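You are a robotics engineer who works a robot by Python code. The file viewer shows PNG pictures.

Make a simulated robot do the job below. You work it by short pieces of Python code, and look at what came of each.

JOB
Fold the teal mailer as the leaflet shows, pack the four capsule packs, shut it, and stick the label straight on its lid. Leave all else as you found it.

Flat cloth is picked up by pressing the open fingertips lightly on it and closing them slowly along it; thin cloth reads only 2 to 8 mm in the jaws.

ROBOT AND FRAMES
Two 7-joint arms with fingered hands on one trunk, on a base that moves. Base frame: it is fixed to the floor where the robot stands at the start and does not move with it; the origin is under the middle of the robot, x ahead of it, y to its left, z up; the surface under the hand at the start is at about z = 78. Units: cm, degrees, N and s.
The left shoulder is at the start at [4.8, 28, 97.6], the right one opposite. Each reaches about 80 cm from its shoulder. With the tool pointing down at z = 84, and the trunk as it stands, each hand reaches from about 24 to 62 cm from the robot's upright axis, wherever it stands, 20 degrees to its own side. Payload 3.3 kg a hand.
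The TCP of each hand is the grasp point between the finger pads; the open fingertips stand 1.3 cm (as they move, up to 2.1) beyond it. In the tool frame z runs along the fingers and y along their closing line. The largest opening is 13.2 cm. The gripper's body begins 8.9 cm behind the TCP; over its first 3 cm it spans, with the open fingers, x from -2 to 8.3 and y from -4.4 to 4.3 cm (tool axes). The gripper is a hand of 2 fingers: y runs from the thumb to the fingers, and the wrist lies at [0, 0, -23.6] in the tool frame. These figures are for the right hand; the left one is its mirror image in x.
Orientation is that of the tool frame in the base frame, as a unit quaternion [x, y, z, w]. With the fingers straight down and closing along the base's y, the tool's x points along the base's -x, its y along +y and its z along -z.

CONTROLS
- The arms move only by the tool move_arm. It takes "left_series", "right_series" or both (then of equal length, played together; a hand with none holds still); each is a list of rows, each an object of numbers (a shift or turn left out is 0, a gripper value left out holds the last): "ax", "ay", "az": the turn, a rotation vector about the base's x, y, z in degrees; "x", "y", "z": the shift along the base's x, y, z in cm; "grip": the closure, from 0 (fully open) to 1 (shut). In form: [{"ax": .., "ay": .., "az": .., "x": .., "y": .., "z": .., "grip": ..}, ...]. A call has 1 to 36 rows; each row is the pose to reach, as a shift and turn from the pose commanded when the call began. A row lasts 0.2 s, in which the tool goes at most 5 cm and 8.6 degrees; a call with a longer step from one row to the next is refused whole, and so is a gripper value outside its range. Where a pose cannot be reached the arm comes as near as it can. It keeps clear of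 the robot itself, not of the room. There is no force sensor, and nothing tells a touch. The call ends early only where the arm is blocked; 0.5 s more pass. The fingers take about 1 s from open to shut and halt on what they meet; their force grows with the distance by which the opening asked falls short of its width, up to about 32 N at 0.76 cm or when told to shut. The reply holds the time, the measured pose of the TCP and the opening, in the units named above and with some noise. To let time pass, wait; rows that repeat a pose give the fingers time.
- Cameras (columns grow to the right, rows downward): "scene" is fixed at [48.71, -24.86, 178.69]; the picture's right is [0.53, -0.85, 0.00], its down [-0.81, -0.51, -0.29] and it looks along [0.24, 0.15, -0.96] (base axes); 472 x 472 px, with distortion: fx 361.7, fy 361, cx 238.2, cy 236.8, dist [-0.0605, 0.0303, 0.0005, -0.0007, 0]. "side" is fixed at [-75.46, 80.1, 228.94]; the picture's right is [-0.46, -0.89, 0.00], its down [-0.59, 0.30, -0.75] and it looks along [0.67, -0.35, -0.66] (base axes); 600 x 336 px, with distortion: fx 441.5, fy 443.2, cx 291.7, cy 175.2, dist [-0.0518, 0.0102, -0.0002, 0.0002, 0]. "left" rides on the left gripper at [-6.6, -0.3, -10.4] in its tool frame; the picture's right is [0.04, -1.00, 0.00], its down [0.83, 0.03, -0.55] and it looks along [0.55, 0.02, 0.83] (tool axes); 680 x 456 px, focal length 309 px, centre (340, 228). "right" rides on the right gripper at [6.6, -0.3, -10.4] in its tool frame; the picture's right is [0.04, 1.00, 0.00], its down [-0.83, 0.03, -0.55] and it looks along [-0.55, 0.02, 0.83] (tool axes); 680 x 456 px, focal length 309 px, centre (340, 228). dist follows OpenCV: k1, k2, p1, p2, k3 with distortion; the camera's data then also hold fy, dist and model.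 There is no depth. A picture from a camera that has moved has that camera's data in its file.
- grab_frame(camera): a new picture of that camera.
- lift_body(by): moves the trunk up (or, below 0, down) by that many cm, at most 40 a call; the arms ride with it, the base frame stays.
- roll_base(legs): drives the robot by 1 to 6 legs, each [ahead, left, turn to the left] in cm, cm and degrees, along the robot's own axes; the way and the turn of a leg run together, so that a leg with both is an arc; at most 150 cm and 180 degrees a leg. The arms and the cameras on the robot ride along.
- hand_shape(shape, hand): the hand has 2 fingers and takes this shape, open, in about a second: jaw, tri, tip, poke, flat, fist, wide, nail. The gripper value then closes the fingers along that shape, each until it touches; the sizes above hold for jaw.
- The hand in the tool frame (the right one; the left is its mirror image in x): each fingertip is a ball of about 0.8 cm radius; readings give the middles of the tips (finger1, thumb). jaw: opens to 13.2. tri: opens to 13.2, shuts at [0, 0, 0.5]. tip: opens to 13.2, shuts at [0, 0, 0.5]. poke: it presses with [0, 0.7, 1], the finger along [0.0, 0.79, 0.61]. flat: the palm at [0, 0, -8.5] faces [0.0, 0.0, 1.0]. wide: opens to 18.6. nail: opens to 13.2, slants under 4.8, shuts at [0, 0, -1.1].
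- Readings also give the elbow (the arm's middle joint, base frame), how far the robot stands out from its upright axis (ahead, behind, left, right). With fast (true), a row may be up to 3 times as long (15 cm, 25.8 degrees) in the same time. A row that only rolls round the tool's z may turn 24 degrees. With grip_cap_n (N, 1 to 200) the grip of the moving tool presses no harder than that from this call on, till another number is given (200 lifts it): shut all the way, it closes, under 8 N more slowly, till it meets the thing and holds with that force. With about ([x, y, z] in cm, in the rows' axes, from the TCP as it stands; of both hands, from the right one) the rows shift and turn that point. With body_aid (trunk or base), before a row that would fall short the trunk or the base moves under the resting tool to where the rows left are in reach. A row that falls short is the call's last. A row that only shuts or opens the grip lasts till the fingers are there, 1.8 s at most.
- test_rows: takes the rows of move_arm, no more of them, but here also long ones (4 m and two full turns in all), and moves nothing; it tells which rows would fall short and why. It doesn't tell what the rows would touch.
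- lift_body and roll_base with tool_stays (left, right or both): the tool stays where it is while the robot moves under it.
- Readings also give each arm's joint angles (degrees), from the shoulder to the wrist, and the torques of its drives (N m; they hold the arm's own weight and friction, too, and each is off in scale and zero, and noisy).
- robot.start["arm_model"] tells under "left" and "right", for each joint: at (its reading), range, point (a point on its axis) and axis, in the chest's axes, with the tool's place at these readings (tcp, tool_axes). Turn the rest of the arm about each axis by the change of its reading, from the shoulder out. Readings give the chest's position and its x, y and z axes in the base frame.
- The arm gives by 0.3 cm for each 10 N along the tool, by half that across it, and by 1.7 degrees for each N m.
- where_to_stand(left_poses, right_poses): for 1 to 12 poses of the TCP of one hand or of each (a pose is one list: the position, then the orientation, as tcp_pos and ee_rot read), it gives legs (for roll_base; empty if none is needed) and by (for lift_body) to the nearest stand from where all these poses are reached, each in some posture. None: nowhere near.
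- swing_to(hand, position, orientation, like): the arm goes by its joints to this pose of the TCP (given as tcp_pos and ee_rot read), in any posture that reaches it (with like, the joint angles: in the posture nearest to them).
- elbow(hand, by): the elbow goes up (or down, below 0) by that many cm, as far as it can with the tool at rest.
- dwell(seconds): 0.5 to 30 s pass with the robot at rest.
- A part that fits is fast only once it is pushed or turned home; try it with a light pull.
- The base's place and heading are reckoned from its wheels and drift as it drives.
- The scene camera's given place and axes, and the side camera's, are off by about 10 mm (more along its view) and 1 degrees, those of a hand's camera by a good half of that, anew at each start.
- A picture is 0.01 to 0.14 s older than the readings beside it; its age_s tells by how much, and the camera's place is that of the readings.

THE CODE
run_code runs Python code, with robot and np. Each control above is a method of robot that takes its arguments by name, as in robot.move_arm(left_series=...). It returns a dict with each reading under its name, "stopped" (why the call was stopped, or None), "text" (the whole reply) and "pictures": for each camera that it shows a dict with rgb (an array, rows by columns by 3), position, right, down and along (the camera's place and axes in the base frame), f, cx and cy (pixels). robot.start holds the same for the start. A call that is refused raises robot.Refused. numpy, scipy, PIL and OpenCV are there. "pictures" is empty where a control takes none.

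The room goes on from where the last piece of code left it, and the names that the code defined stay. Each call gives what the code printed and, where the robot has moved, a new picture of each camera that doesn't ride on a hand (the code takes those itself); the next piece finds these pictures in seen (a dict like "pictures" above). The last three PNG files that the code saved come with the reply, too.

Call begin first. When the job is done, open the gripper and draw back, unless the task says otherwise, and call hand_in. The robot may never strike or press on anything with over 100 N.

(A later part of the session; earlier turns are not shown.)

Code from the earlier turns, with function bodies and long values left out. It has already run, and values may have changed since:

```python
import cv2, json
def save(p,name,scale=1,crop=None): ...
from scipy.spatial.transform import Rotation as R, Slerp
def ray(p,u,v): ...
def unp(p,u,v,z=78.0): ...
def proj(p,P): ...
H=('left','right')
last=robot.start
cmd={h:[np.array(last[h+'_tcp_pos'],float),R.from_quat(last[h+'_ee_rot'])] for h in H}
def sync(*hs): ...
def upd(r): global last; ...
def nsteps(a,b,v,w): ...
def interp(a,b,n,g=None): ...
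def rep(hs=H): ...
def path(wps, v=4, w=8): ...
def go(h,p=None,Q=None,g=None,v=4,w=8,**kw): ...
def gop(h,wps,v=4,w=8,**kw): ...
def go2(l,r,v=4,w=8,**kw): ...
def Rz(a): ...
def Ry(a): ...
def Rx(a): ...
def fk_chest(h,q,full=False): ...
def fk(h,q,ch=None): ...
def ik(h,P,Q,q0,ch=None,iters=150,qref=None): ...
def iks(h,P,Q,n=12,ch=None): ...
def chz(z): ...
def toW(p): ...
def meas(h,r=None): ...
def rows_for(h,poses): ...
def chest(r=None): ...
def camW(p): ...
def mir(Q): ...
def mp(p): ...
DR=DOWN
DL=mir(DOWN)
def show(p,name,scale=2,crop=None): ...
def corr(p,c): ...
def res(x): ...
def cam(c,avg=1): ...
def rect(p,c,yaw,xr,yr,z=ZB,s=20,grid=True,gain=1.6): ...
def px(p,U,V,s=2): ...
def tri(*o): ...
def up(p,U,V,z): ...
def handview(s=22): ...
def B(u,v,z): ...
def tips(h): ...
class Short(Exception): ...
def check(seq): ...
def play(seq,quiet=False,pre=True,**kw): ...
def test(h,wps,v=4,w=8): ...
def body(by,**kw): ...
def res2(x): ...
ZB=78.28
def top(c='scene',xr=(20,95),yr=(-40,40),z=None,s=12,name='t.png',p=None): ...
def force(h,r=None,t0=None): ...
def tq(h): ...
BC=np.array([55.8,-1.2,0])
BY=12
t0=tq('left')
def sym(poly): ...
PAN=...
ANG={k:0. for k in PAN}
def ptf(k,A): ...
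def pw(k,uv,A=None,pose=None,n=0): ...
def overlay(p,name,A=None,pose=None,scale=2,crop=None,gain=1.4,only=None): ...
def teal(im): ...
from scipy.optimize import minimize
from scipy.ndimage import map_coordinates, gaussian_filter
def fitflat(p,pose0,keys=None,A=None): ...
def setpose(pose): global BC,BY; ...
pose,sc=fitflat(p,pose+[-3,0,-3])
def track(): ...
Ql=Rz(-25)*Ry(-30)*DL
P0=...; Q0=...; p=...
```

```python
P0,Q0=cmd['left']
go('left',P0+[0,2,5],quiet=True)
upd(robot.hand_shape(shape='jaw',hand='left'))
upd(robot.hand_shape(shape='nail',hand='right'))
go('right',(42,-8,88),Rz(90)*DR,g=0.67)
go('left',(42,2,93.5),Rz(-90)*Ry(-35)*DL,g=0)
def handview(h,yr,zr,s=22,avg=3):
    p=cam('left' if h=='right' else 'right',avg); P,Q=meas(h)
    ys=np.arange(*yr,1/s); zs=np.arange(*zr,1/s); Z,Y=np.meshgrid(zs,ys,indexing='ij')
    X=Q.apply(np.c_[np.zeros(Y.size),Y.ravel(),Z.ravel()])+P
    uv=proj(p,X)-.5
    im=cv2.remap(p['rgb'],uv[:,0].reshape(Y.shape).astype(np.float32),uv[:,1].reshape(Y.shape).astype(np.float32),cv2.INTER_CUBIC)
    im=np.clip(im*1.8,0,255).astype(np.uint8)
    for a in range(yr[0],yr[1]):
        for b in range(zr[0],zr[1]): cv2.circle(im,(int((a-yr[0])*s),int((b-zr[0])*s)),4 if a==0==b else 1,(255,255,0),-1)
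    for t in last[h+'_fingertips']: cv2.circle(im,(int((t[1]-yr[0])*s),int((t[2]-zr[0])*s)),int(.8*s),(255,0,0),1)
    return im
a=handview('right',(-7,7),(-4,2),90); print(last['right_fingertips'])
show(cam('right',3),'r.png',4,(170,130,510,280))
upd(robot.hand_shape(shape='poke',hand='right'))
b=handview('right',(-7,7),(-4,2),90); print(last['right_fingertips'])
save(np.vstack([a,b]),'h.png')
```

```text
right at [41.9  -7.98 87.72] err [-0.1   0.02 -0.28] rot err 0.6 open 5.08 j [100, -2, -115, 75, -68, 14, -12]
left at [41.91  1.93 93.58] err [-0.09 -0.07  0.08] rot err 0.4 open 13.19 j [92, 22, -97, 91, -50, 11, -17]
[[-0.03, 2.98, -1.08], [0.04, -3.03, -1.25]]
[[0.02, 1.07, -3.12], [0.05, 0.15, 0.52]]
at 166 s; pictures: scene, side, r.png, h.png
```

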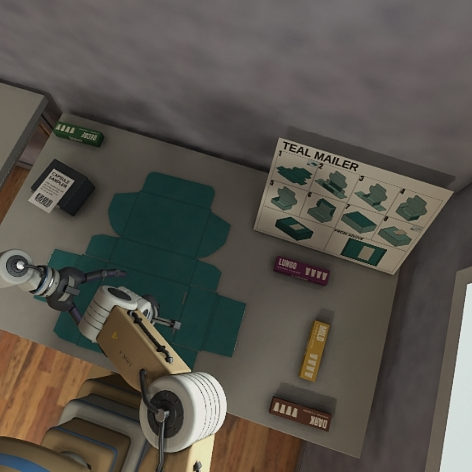

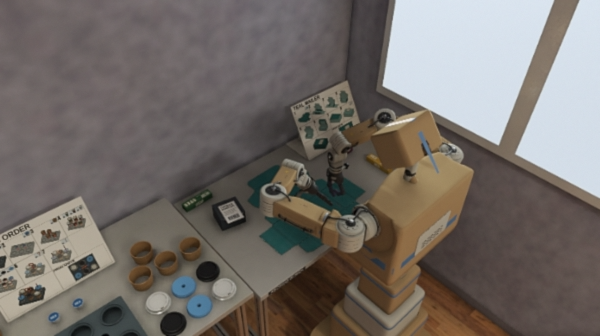

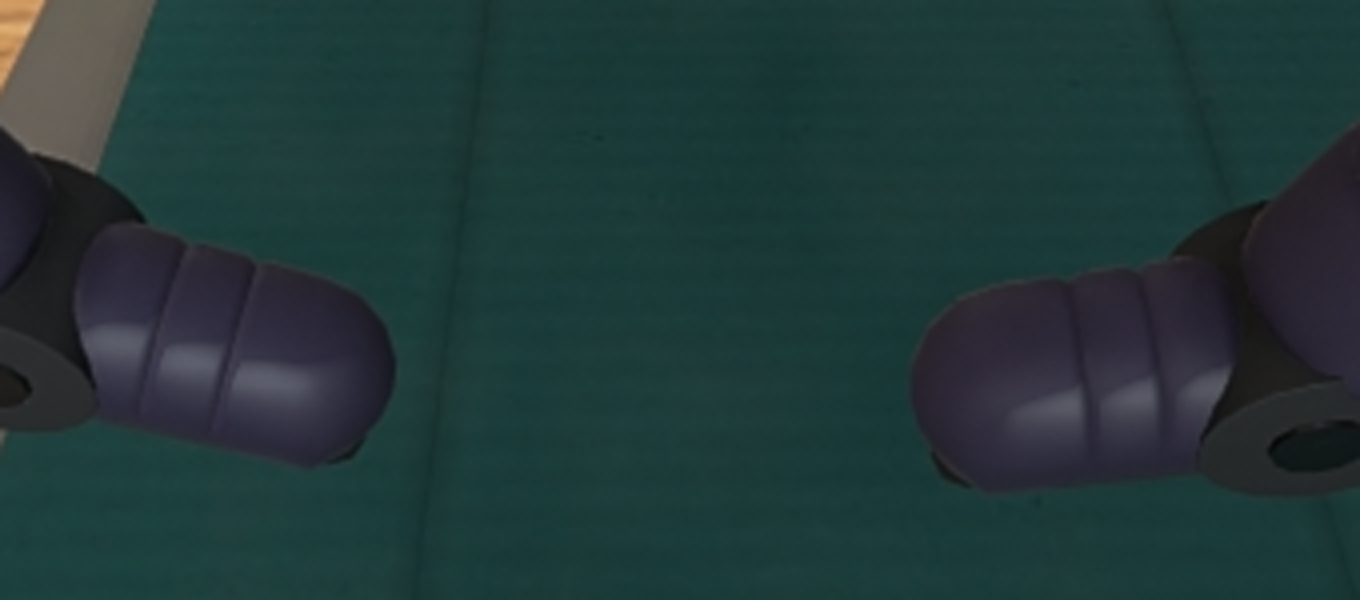

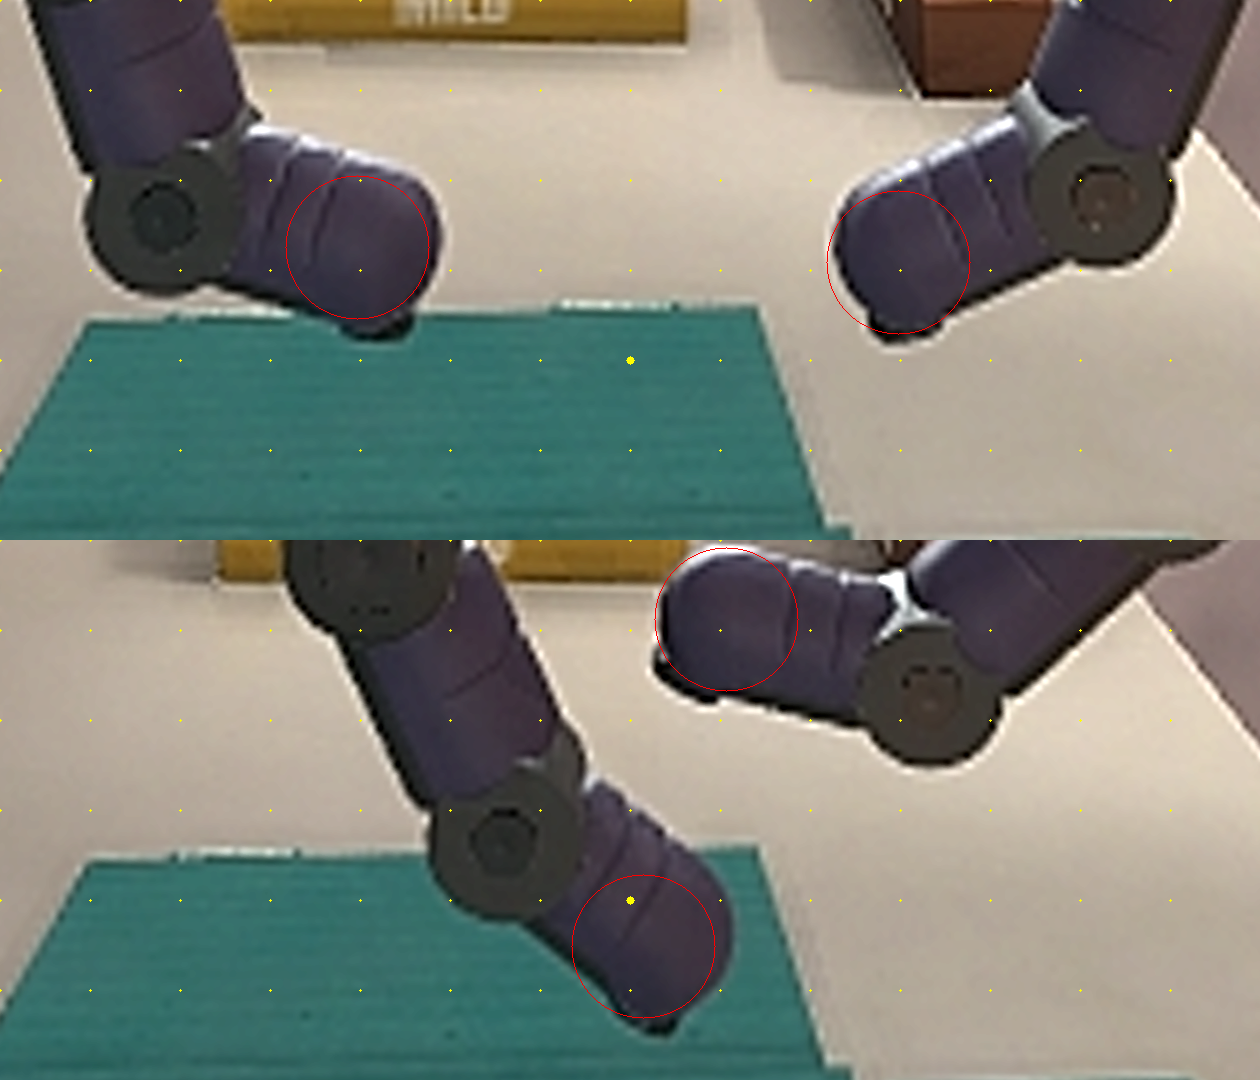

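```python
def press(h,p,Q,z0,dz=0.15,err=0.3,zmin=None,verbose=False):
    # go down at p until measured z lags by err
    z=z0; go(h,(p[0],p[1],z),Q,v=2,quiet=True)
    while z>(zmin or z0-2):
        z-=dz; go(h,(p[0],p[1],z),quiet=True); e=meas(h)[0][2]-z
        if verbose: print(round(z,2),round(e,2),tips(h)[:,2])
        if e>err: break
    print(h,'pressed: cmd z %.2f lag %.2f tips'%(z,e),tips(h).ravel()); return z
go('right',(38,-18,90),Rz(90)*DR)
upd(robot.hand_shape(shape='nail',hand='right')); go('right',g=0.67)
Ql=Rz(-75)*Ry(-30)*DL
gop('left',[(B(2.5,4,88),Ql,0.55),(B(2.5,4,82),Ql)])
press('left',B(2.5,4,0),Ql,79.8,err=0.4)
track()
Qs=Rz(BY)*Ry(-8)*Rz(90)*DR
f1=np.array(last['right_fingertips'][0]); print(f1)
def at(Q,tip,P): return np.array(P)-Q.apply(tip)
test('right',[(at(Qs,f1,B(-17,-8,84)),Qs),(at(Qs,f1,B(-17,-8,78.8)),Qs),(at(Qs,f1,B(-13,-8,78.8)),Qs)])
```

```text
right at [ 37.95 -18.17  89.8 ] err [-0.05 -0.17 -0.2 ] rot err 0.6 open 0.01 j [105, 20, -114, 104, -68, 8, -8]
right at [ 37.96 -18.16  89.8 ] err [-0.04 -0.16 -0.2 ] rot err 0.6 open 4.52 j [106, 20, -114, 104, -68, 8, -8]
left at [47.44  3.83 81.86] err [-0.2  -0.04 -0.14] rot err 0.4 open 5.85 j [81, 15, -105, 72, -42, 5, -18]
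left pressed: cmd z 79.20 lag 0.46 tips [43.88  2.67 79.2  51.31  4.71 79.23]
blank [45.15 -0.1   1.91] 0.66
[-0.01  2.95 -1.11]
right True
at 176 s; pictures: scene, side
```

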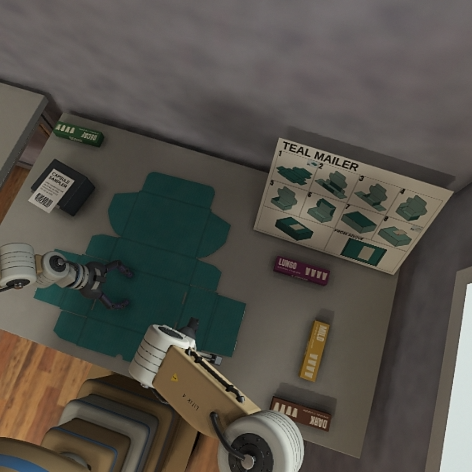

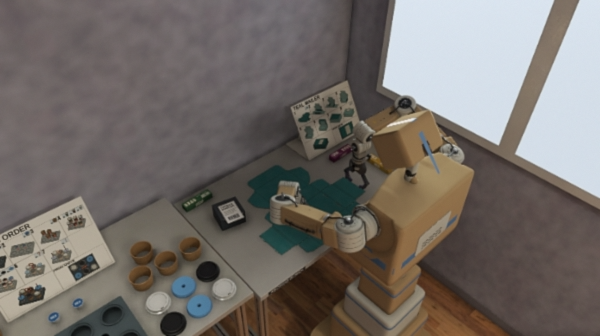

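```python
gop('right',[(at(Qs,f1,B(-17.2,-8,84)),Qs),(at(Qs,f1,B(-17.2,-8,80)),Qs)],v=3)
P=at(Qs,f1,B(-17.2,-8,79.5))
zc=press('right',P,Qs,P[2],dz=0.1,err=0.12,verbose=True)
p=cam('right'); overlay(p,'r.png'); show(cam('left'),'l.png',1.5)
```

```text
right at [31.05 -8.65 79.08] err [-0.25 -0.08 -0.23] rot err 0.5 open 4.23 j [90, 0, -119, 106, -64, -17, 13]
78.71 -0.19 [79.19 80.19]
78.61 -0.19 [79.09 80.09]
78.51 -0.08 [79.1 80.1]
78.41 -0.2 [78.88 79.88]
78.31 -0.16 [78.82 79.82]
78.21 -0.11 [78.78 79.76]
78.11 -0.08 [78.69 79.69]
78.01 -0.06 [78.75 79.61]
77.91 0.03 [78.74 79.6 ]
77.81 0.1 [78.72 79.56]
77.71 0.18 [78.62 79.53]
right pressed: cmd z 77.71 lag 0.18 tips [27.88 -8.74 78.62 33.75 -8.44 79.53]
at 184 s; pictures: scene, side, r.png, l.png
```

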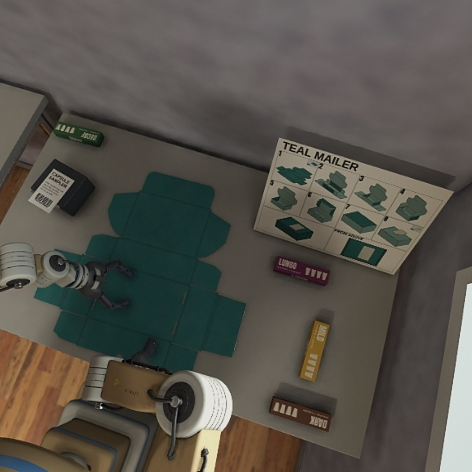

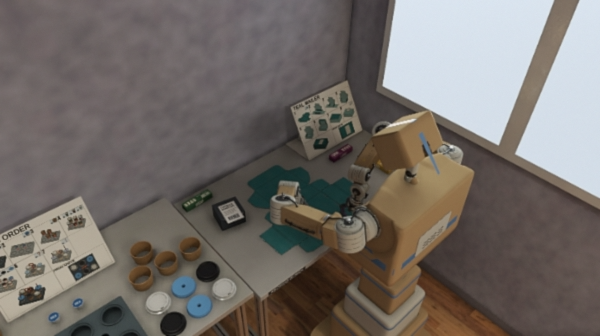

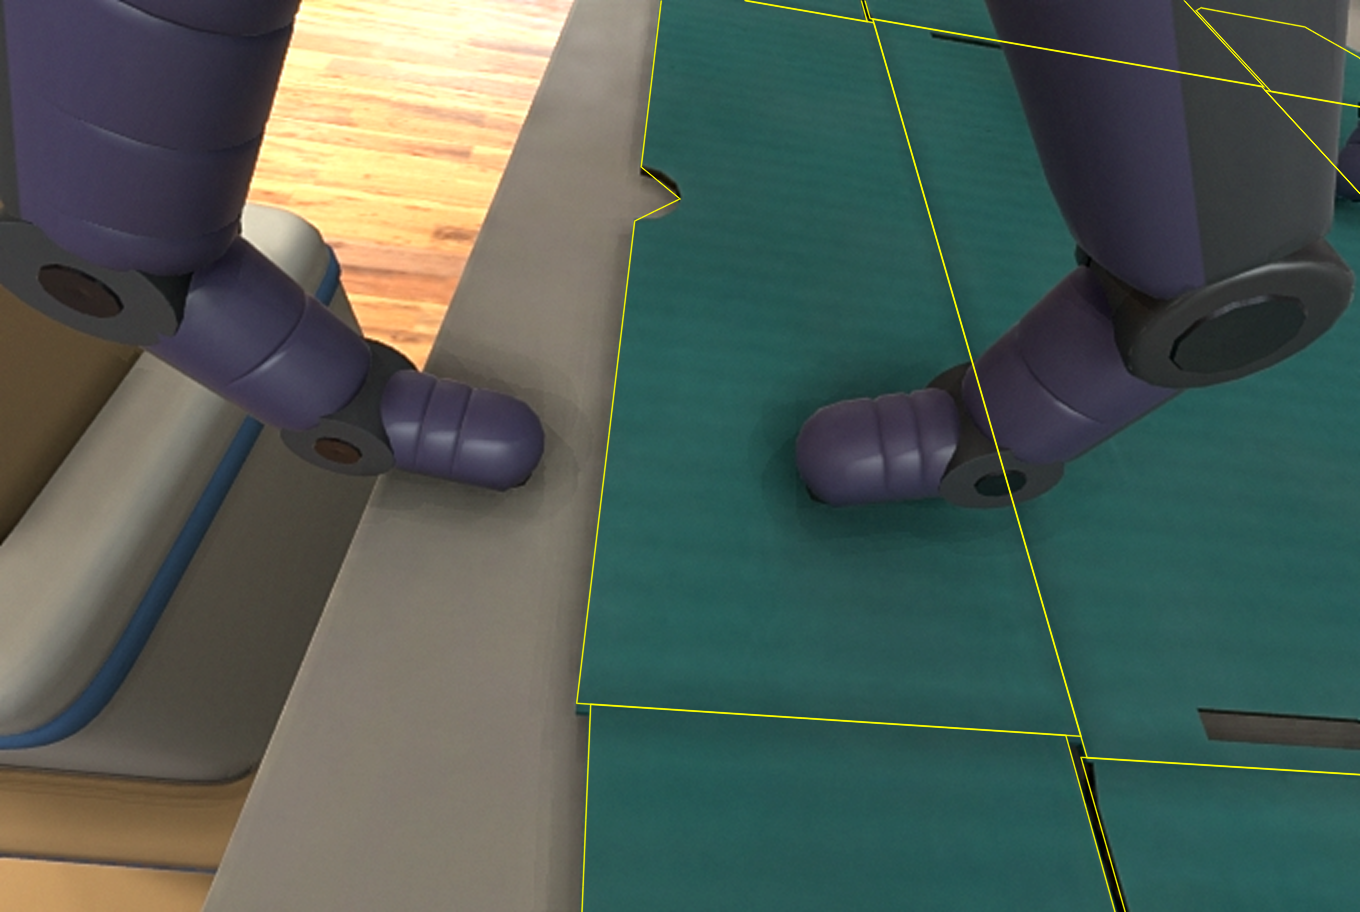

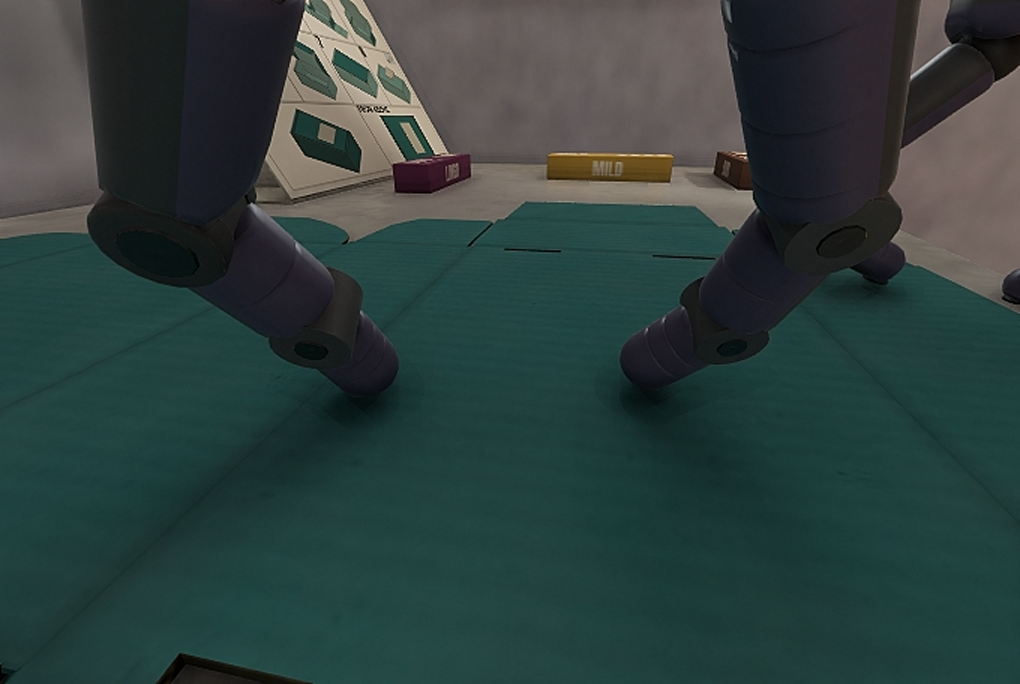

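```python
def crop(p,box,s=2,gain=1.5):
    im=p['rgb'][::-1,::-1] if p['name'] in H else p['rgb']
    im=np.clip(im[box[1]:box[3],box[0]:box[2]]*gain,0,255).astype(np.uint8)
    return cv2.resize(im,None,fx=s,fy=s,interpolation=cv2.INTER_CUBIC)
def sheet(ims,n,name):
    ims=list(ims)
    while len(ims)%n: ims.append(np.zeros_like(ims[0]))
    save(np.vstack([np.hstack(ims[i:i+n]) for i in range(0,len(ims),n)]),name)
ims=[];ims2=[]
t0=tq('right')
for u in (-16.7,-16.35,-16.0,-15.7,-15.4,-15.1):
    P=at(Qs,f1,B(u,-8,0)); P[2]=77.9
    go('right',P,v=0.3,quiet=True); e=meas('right')[0]-P
    print(u,e,tips('right')[0],last['right_fingertips'][0],force('right',t0=t0))
    ims.append(crop(cam('right'),(180,120,460,380),1.7)); ims2.append(crop(cam('left'),(560,130,680,230),4))
    if e[0]<-0.6: break
sheet(ims,3,'a.png'); sheet(ims2,3,'b.png')
```

```text
-16.7 [-0.26 -0.05  0.29] [28.13 -8.74 78.71] [0.04, 3.31, -0.97] [-1.43 -1.24 -1.51]
-16.35 [-0.25 -0.09  0.28] [28.67 -8.64 78.78] [-0.09, 3.12, -1.02] [-2.76  0.77  0.44]
-16.0 [-0.29 -0.09  0.25] [29.17 -8.73 78.81] [0.02, 2.93, -1.06] [-1.08  1.99 -3.82]
-15.7 [-0.44 -0.07  0.24] [29.25 -8.65 78.81] [-0.03, 2.99, -1.08] [-3.04  1.68 -2.54]
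-15.4 [-0.52 -0.15  0.27] [29.27 -8.8  78.76] [0.05, 3.2, -1.03] [-3.96  0.74 -1.26]
-15.1 [-0.6  -0.01  0.15] [29.4  -8.62 78.65] [0.01, 3.3, -1.04] [-7.46 -1.32 -2.06]
at 189 s; pictures: scene, side, a.png, b.png
```

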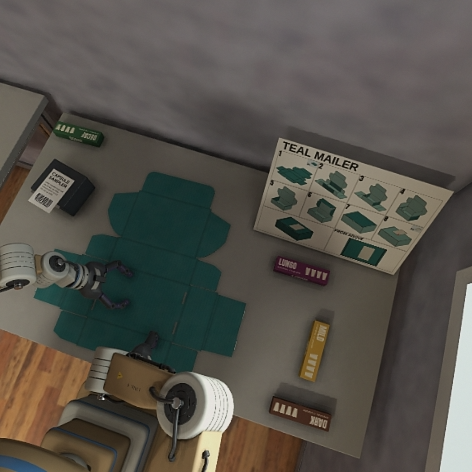

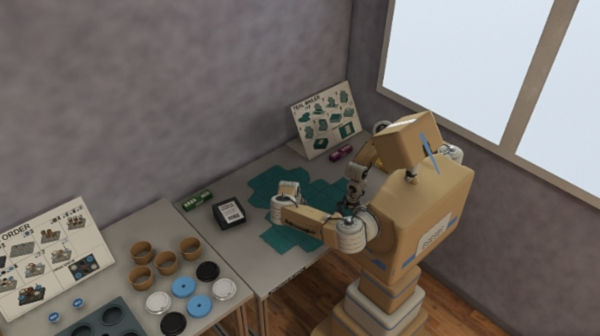

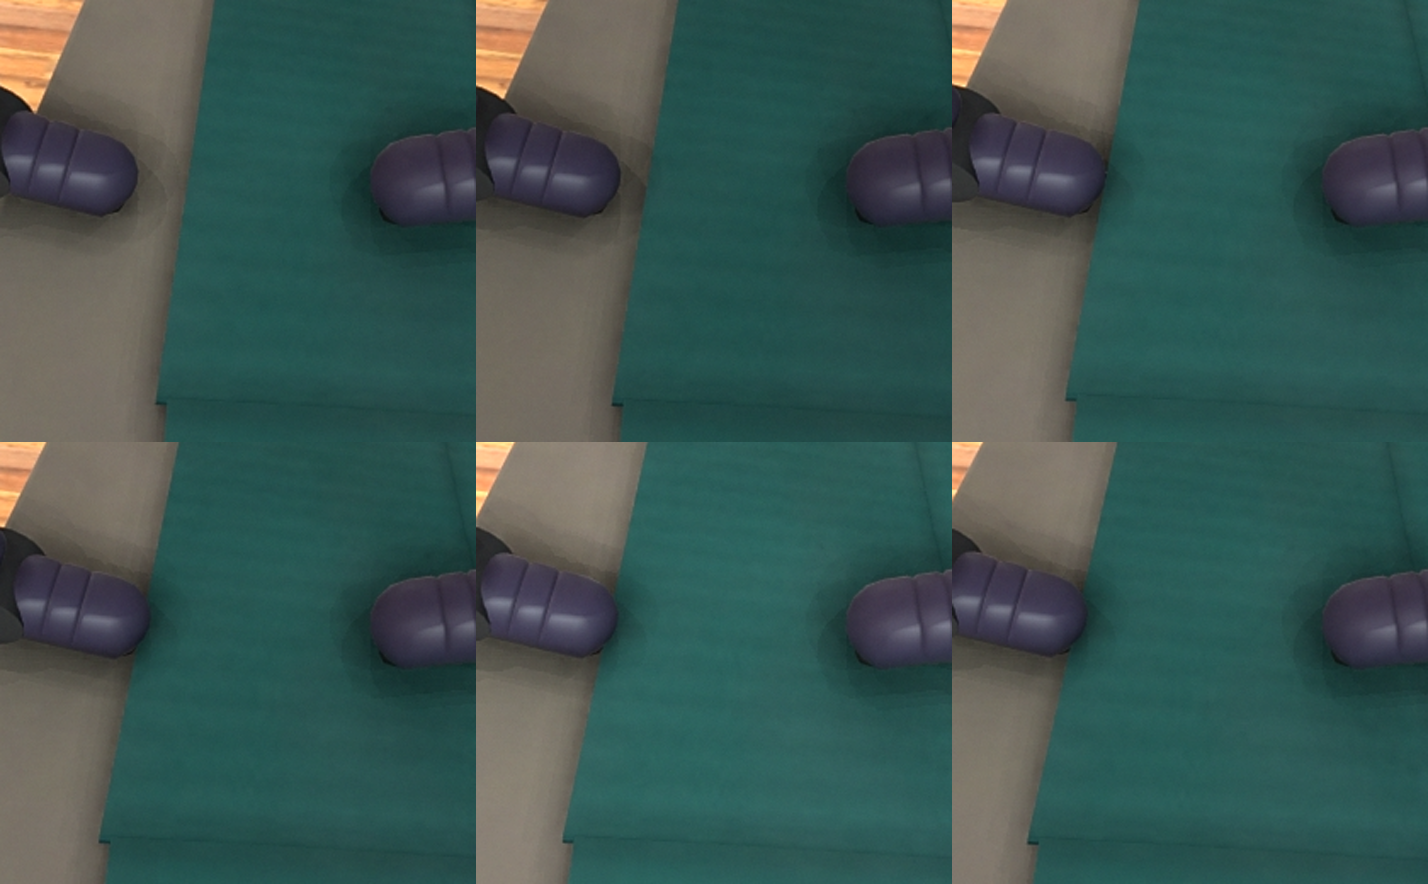

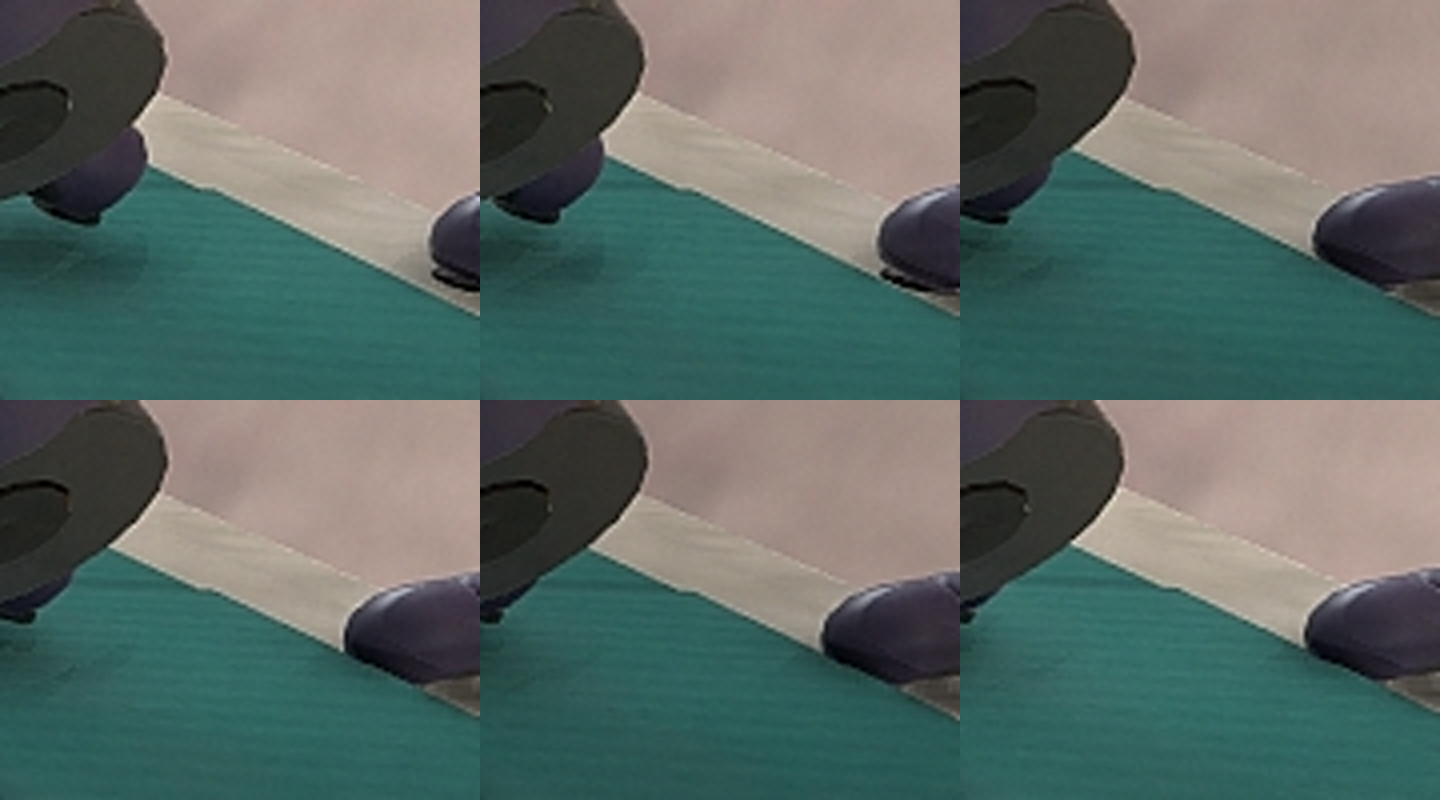

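```python
ims=[];ims2=[]
for z,u in ((78.2,-15.25),(78.6,-15.25),(79.1,-15.2),(79.7,-15.05)):
    P=at(Qs,f1,B(u,-8,0)); P[2]=z
    go('right',P,v=0.3,quiet=True); e=meas('right')[0]-P
    print(z,e,tips('right')[0],last['right_fingertips'][0],force('right',t0=t0))
    ims.append(crop(cam('right'),(180,120,460,380),1.7)); ims2.append(crop(cam('left'),(540,110,680,230),4))
sheet(ims,2,'a.png'); sheet(ims2,2,'b.png')
```

```text
78.2 [-0.43 -0.   -0.1 ] [29.85 -8.63 78.68] [0.03, 2.87, -0.97] [-4.38 -0.6  -5.56]
78.6 [-0.39  0.06 -0.33] [29.93 -8.52 78.77] [-0.01, 2.83, -0.91] [ -1.26   1.48 -13.17]
79.1 [-0.28  0.01 -0.25] [29.87 -8.59 79.49] [0.0, 3.03, -1.08] [ -0.48   1.46 -14.02]
79.7 [-0.21 -0.12 -0.08] [30.25 -8.67 80.3 ] [-0.02, 2.86, -1.1] [  1.54   1.02 -10.05]
at 193 s; pictures: scene, side, a.png, b.png
```

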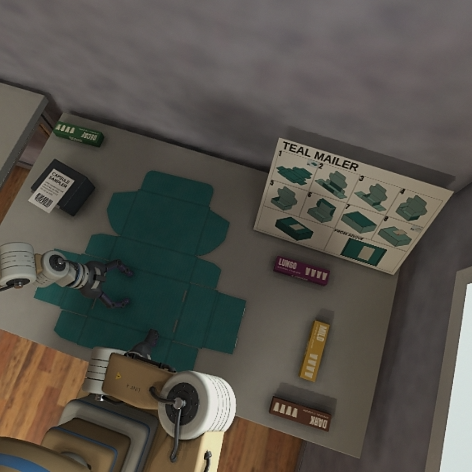

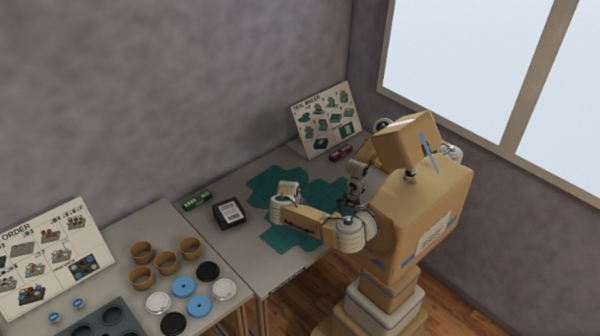

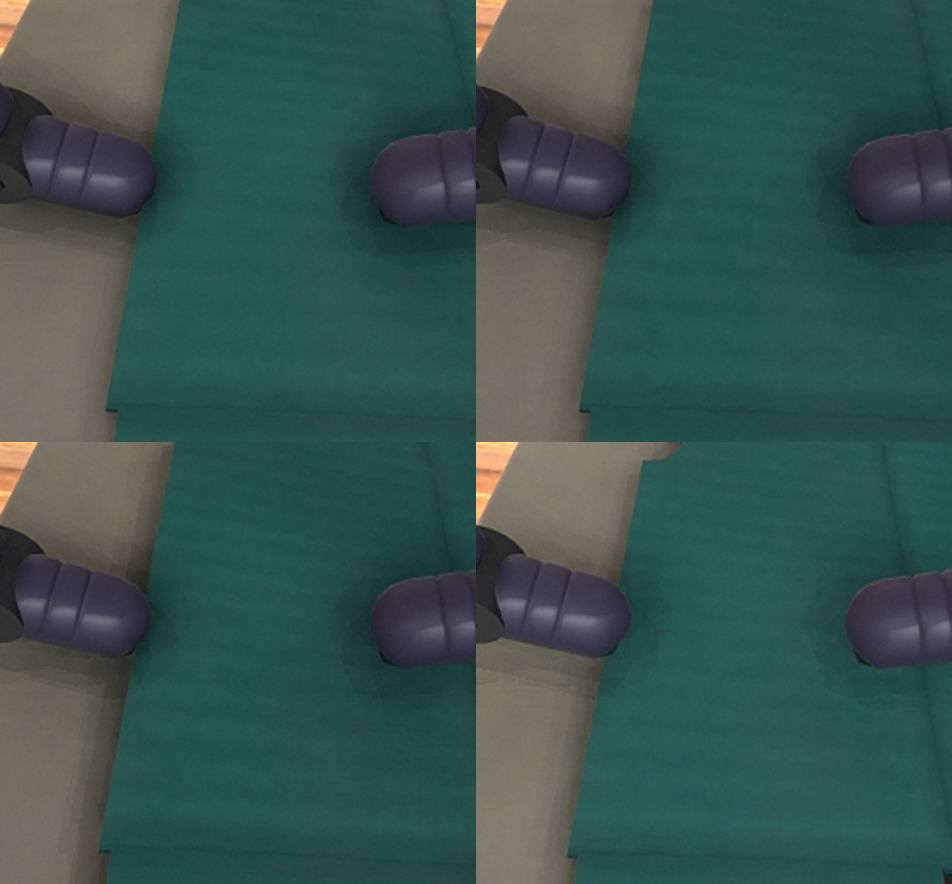

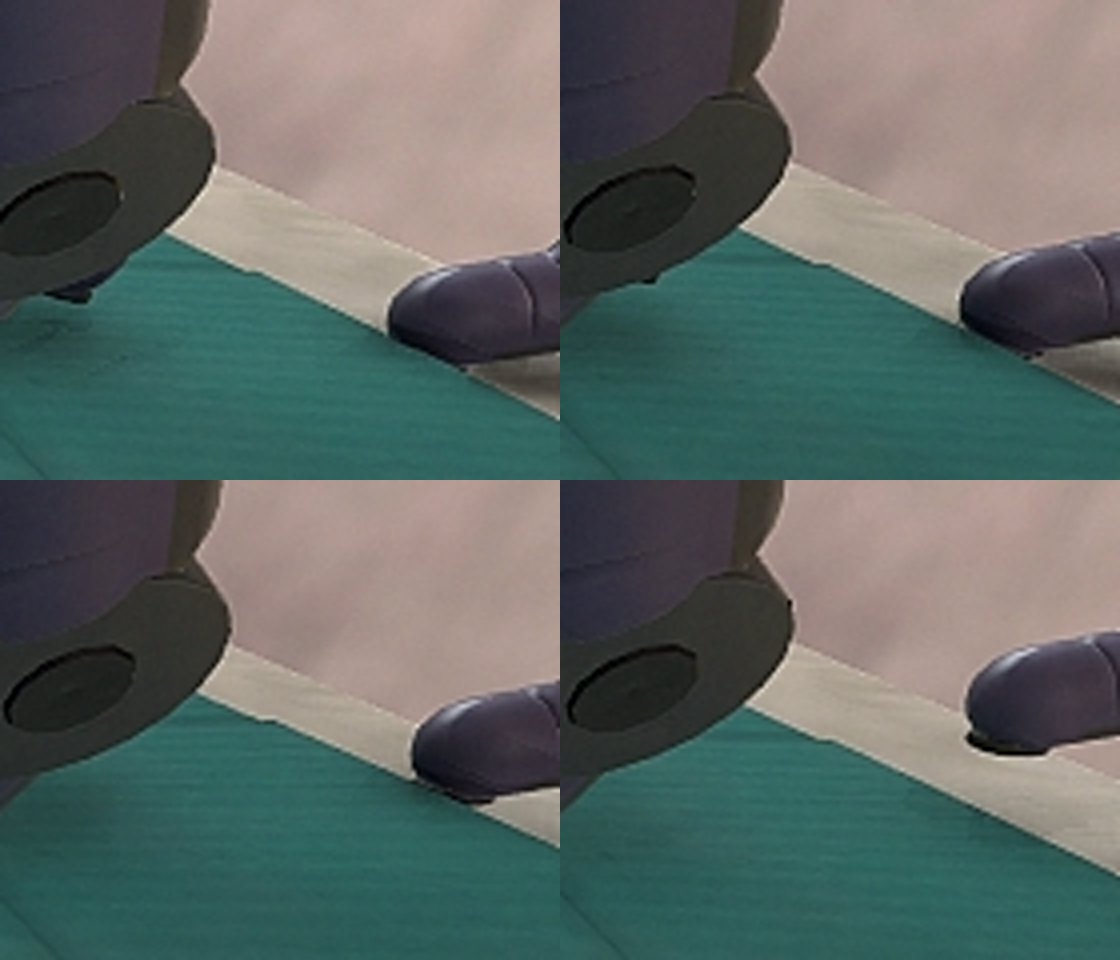

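```python
go('left',cmd['left'][0]+[0,0,-0.4])
p=track()
p=cam('right'); 
P=at(Qs,f1,B(-17.0,-8,0)); P[2]=79.2; go('right',P,quiet=True)
P[2]=77.9; go('right',P,v=.5,quiet=True)
for u in (-16.2,-15.7,-15.3):
    P=at(Qs,f1,B(u,-8,0)); P[2]=77.9
    go('right',P,v=0.3,quiet=True); e=meas('right')[0]-P
    print(u,e,tips('right')[0],last['right_fingertips'][0])
ims=[];ims2=[]
Rr=7.75
for th in (4,8,13,19,26,34):
    a=np.radians(th); c=0.5   # compression
    u=-7.9-(Rr-c)*np.cos(a)-0.15; z=78.15+(Rr-c)*np.sin(a)
    P=at(Qs,f1,B(u,-8,0)); P[2]=z
    go('right',P,v=0.3,quiet=True); e=meas('right')[0]-P
    print(th,e,tips('right')[0],last['right_fingertips'][0])
    ims.append(crop(cam('right'),(180,120,460,380),1.7)); ims2.append(crop(cam('left'),(500,60,680,230),2.6))
sheet(ims,3,'a.png'); sheet(ims2,3,'b.png')
```

```text
left at [47.86  4.04 79.69] err [0.21 0.17 0.89] rot err 0.8 open 6.03 j [78, 14, -106, 67, -39, 6, -20]
blank [45.57  0.01  2.69] 0.66
-16.2 [-0.39 -0.09  0.14] [29.27 -8.91 78.71] [0.08, 3.06, -1.1]
-15.7 [-0.4   0.13  0.2 ] [29.79 -8.48 78.79] [-0.1, 3.03, -1.1]
-15.3 [-0.49 -0.1   0.26] [29.86 -8.77 78.8 ] [-0.03, 3.27, -1.09]
4 [-0.44 -0.04 -0.07] [29.92 -8.79 78.94] [0.05, 3.32, -0.81]
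8 [-0.62 -0.09 -0.32] [29.93 -8.8  79.33] [0.0, 3.16, -0.94]
13 [ 0.01 -0.   -0.16] [31.33 -8.68 80.58] [0.02, 2.43, -1.33]
19 [-0.05 -0.09 -0.18] [31.1  -8.72 80.95] [-0.03, 2.86, -1.05]
26 [-0.11 -0.09 -0.29] [31.37 -8.71 81.66] [-0.03, 2.86, -1.05]
34 [-0.22 -0.12 -0.14] [31.78 -8.71 82.68] [-0.03, 2.86, -1.05]
at 204 s; pictures: scene, side, a.png, b.png
```

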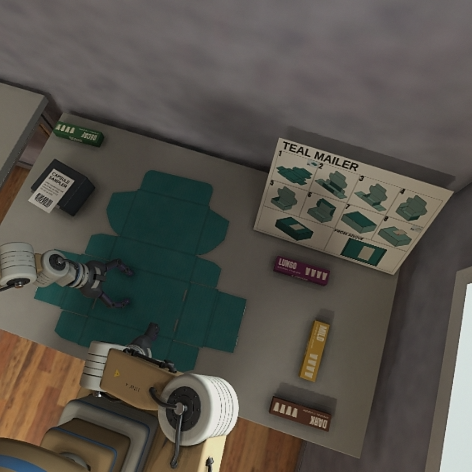

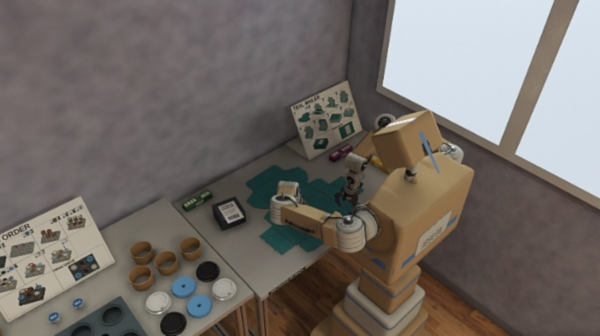

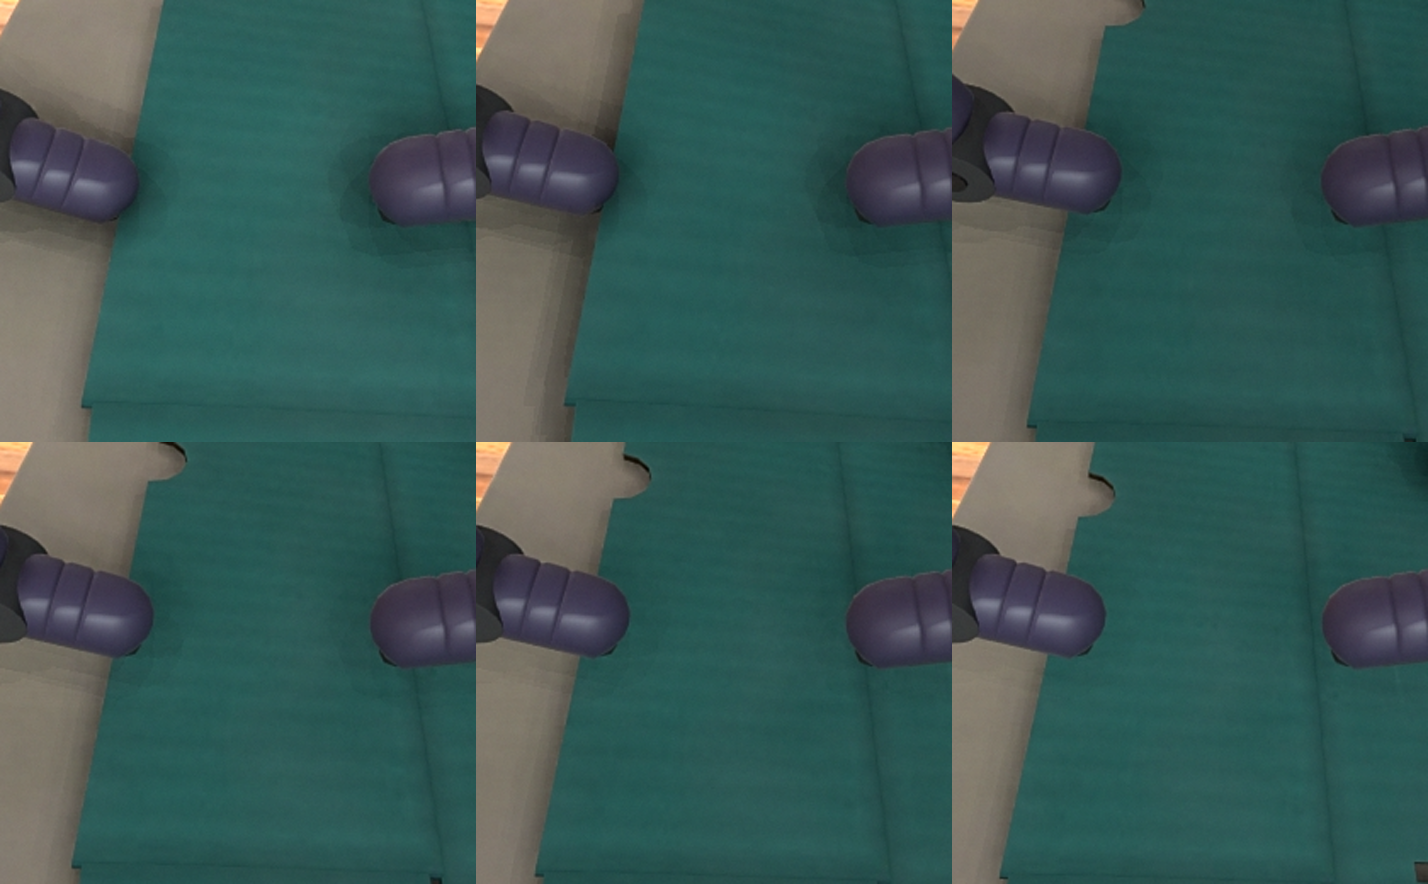

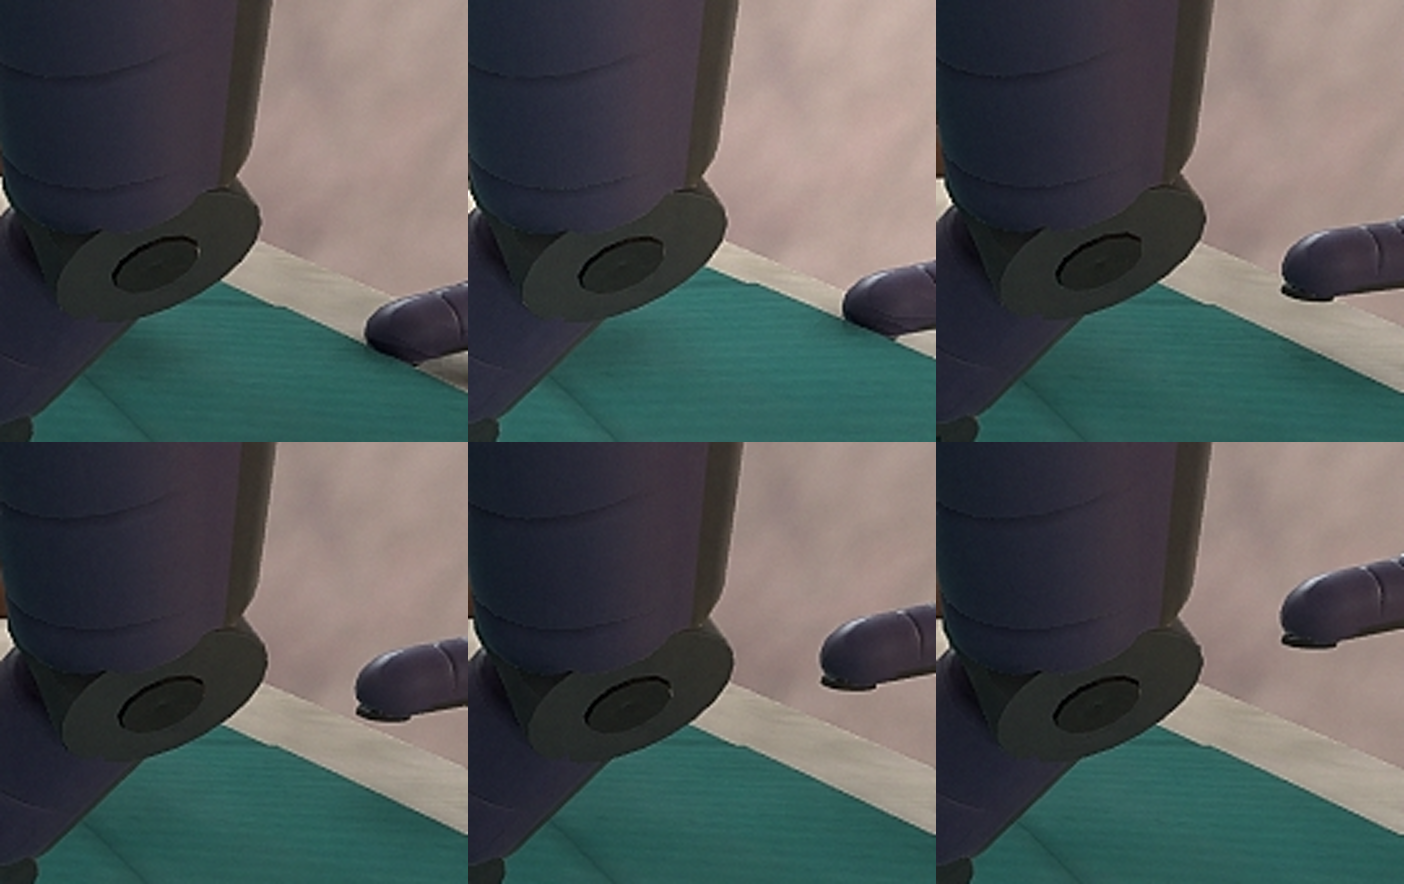

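```python
go('right',(38,-24,92),Rz(60)*DR,quiet=True)
go('left',cmd['left'][0]+[0,1,6],quiet=True)
upd(robot.hand_shape(shape='wide',hand='left'))
def drag(target,tyaw,uv=(6,4),n=5):
    Ql=Rz(-20)*Ry(-30)*DL
    gop('left',[(B(*uv,82),Ql),(B(*uv,78),Ql)],v=3,quiet=True); go('left',B(*uv,77.0),v=.5)
    for i in range(n):
        e=np.array([*target,0])-BC; ea=tyaw-BY
        if np.linalg.norm(e)<0.4 and abs(ea)<0.8: break
        k=min(1.4,4/np.linalg.norm(e)); P0,Q0=cmd['left']
        go('left',BC+Rz(ea*k).apply(P0-BC)+e*k,Rz(ea*k)*Q0,v=0.7,w=1,quiet=True)
        setpose(np.r_[(BC+e*k*.6)[:2],BY+ea*k*.6]); p=track()
    go('left',cmd['left'][0]+[0,0,5],quiet=True)
    return track()
p=drag((39.3,0),-0.5)
overlay(p,'t.png',scale=4,crop=(0,140,300,410))
```

```text
left at [51.41  4.34 77.54] err [0.04 0.05 0.54] rot err 0.3 open 18.61 j [70, 5, -99, 66, -45, -33, 29]
blank [43.35  0.04  2.21] 0.63
blank [40.42 -0.15  3.55] 0.64
blank [39.95 -0.18  2.77] 0.64
blank [39.55 -0.23  1.31] 0.65
blank [39.41 -0.2   0.6 ] 0.65
blank [39.3  -0.16  0.4 ] 0.65
at 219 s; pictures: scene, side, t.png
```

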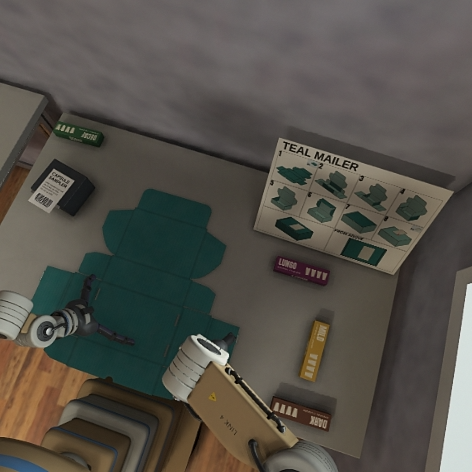

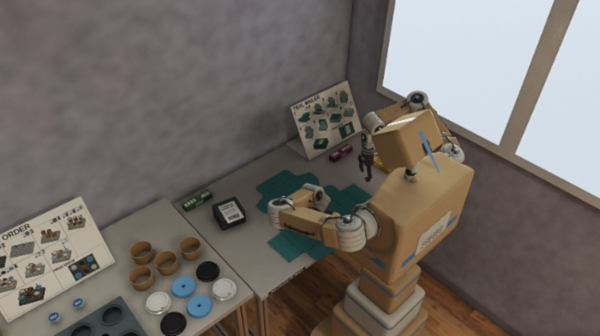

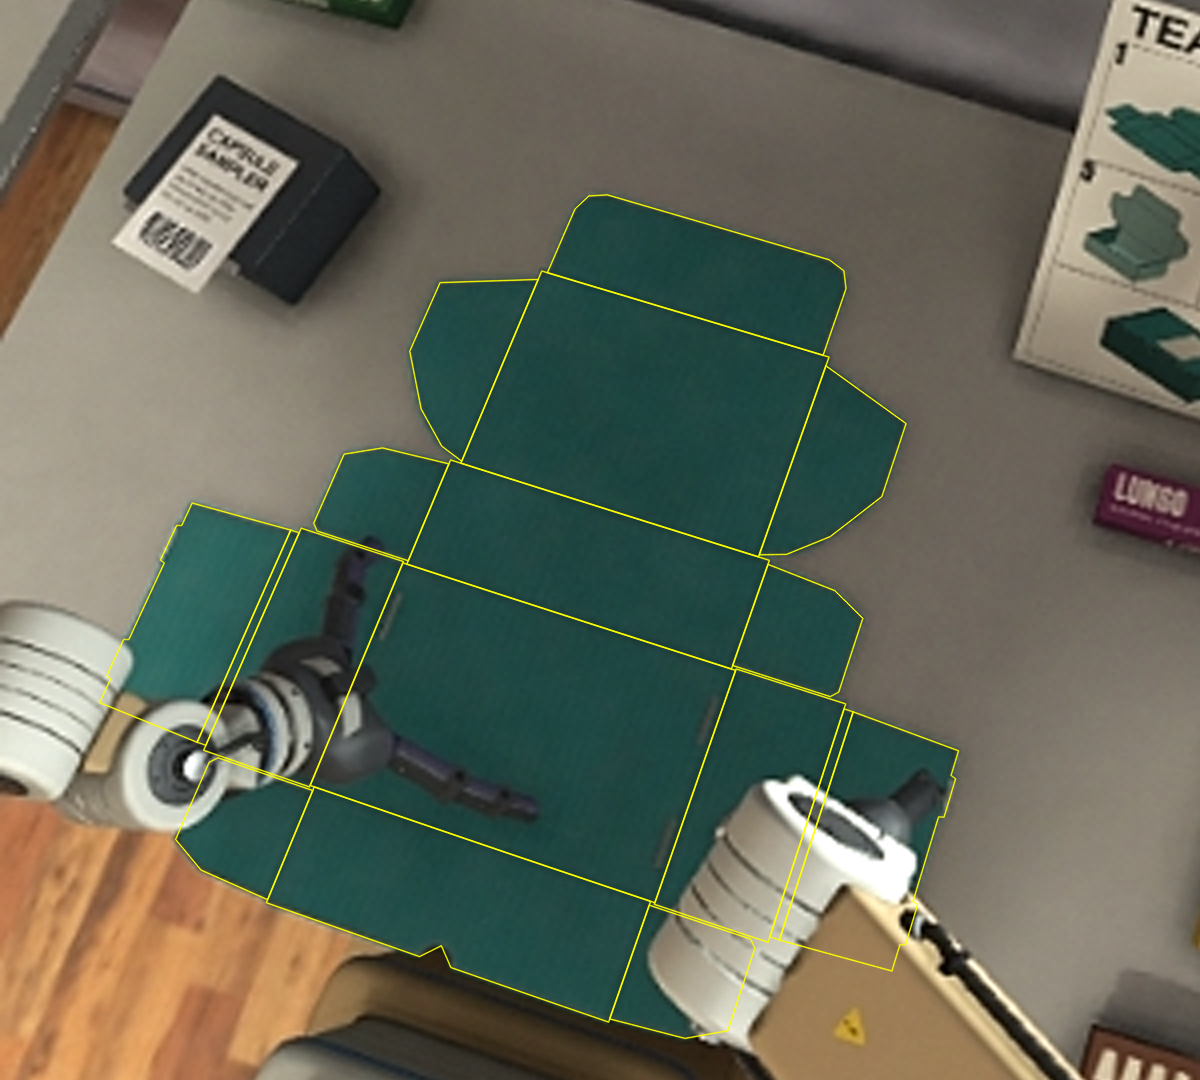

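```python
upd(robot.hand_shape(shape='jaw',hand='left')); upd(robot.hand_shape(shape='jaw',hand='right'))
go('left',(45,12,88),Rz(-60)*Ry(-30)*DL,g=0.55,quiet=True)
go('right',(40,-20,92),Rz(80)*DR,g=0.5,quiet=True)
def roll(legs,**kw):
    r=upd(robot.roll_base(legs=legs,**kw)); sync(); x,y,a=r['robot x, y, heading']; print('robot',toW((x,y,0))[:2],a-14.7,r['stopped'])
roll([[-10,0,0]])
Ql=Rz(-75)*Ry(-30)*DL
gop('left',[(B(2.5,4,86),Ql),(B(2.5,4,82),Ql)],quiet=True)
press('left',B(2.5,4,0),Ql,79.5,dz=.2,err=0.7)
f1=np.array(last['right_fingertips'][0]); print(f1)
Qs=Rz(BY)*Ry(-25)*Rz(90)*Ry(-15)*DR
def wallpt(k,uv,ang,n):
    A=dict(ANG); A[k]=ang; return pw(k,uv,A,n=n)[0]
wp=[(at(Qs,f1,B(-17.2,-7,85)),Qs),(at(Qs,f1,B(-17.2,-7,76.6)),Qs),(at(Qs,f1,B(-14.6,-7,76.6)),Qs)]
arc=[(at(Qs,f1,wallpt('F',(-14.4,-7),a,-1.0-0.5*max(0,1-a/30))),Qs) for a in range(5,126,10)]
test('right',wp+arc)
gop('right',wp[:1]); p=cam('right'); overlay(p,'r.png')
```

```text
robot [-10.02  -0.24] -0.09999999999999964 None
left pressed: cmd z 78.90 lag 0.88 tips [38.15  2.67 79.32 45.49  4.71 79.33]
[-0.02  3.98  0.52]
right True 
right at [25.63 -7.54 87.36] err [ 0.08 -0.13  0.23] rot err 0.1 open 6.64 j [97, 13, -116, 125, -58, -37, 12]
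at 231 s; pictures: scene, side, r.png
```

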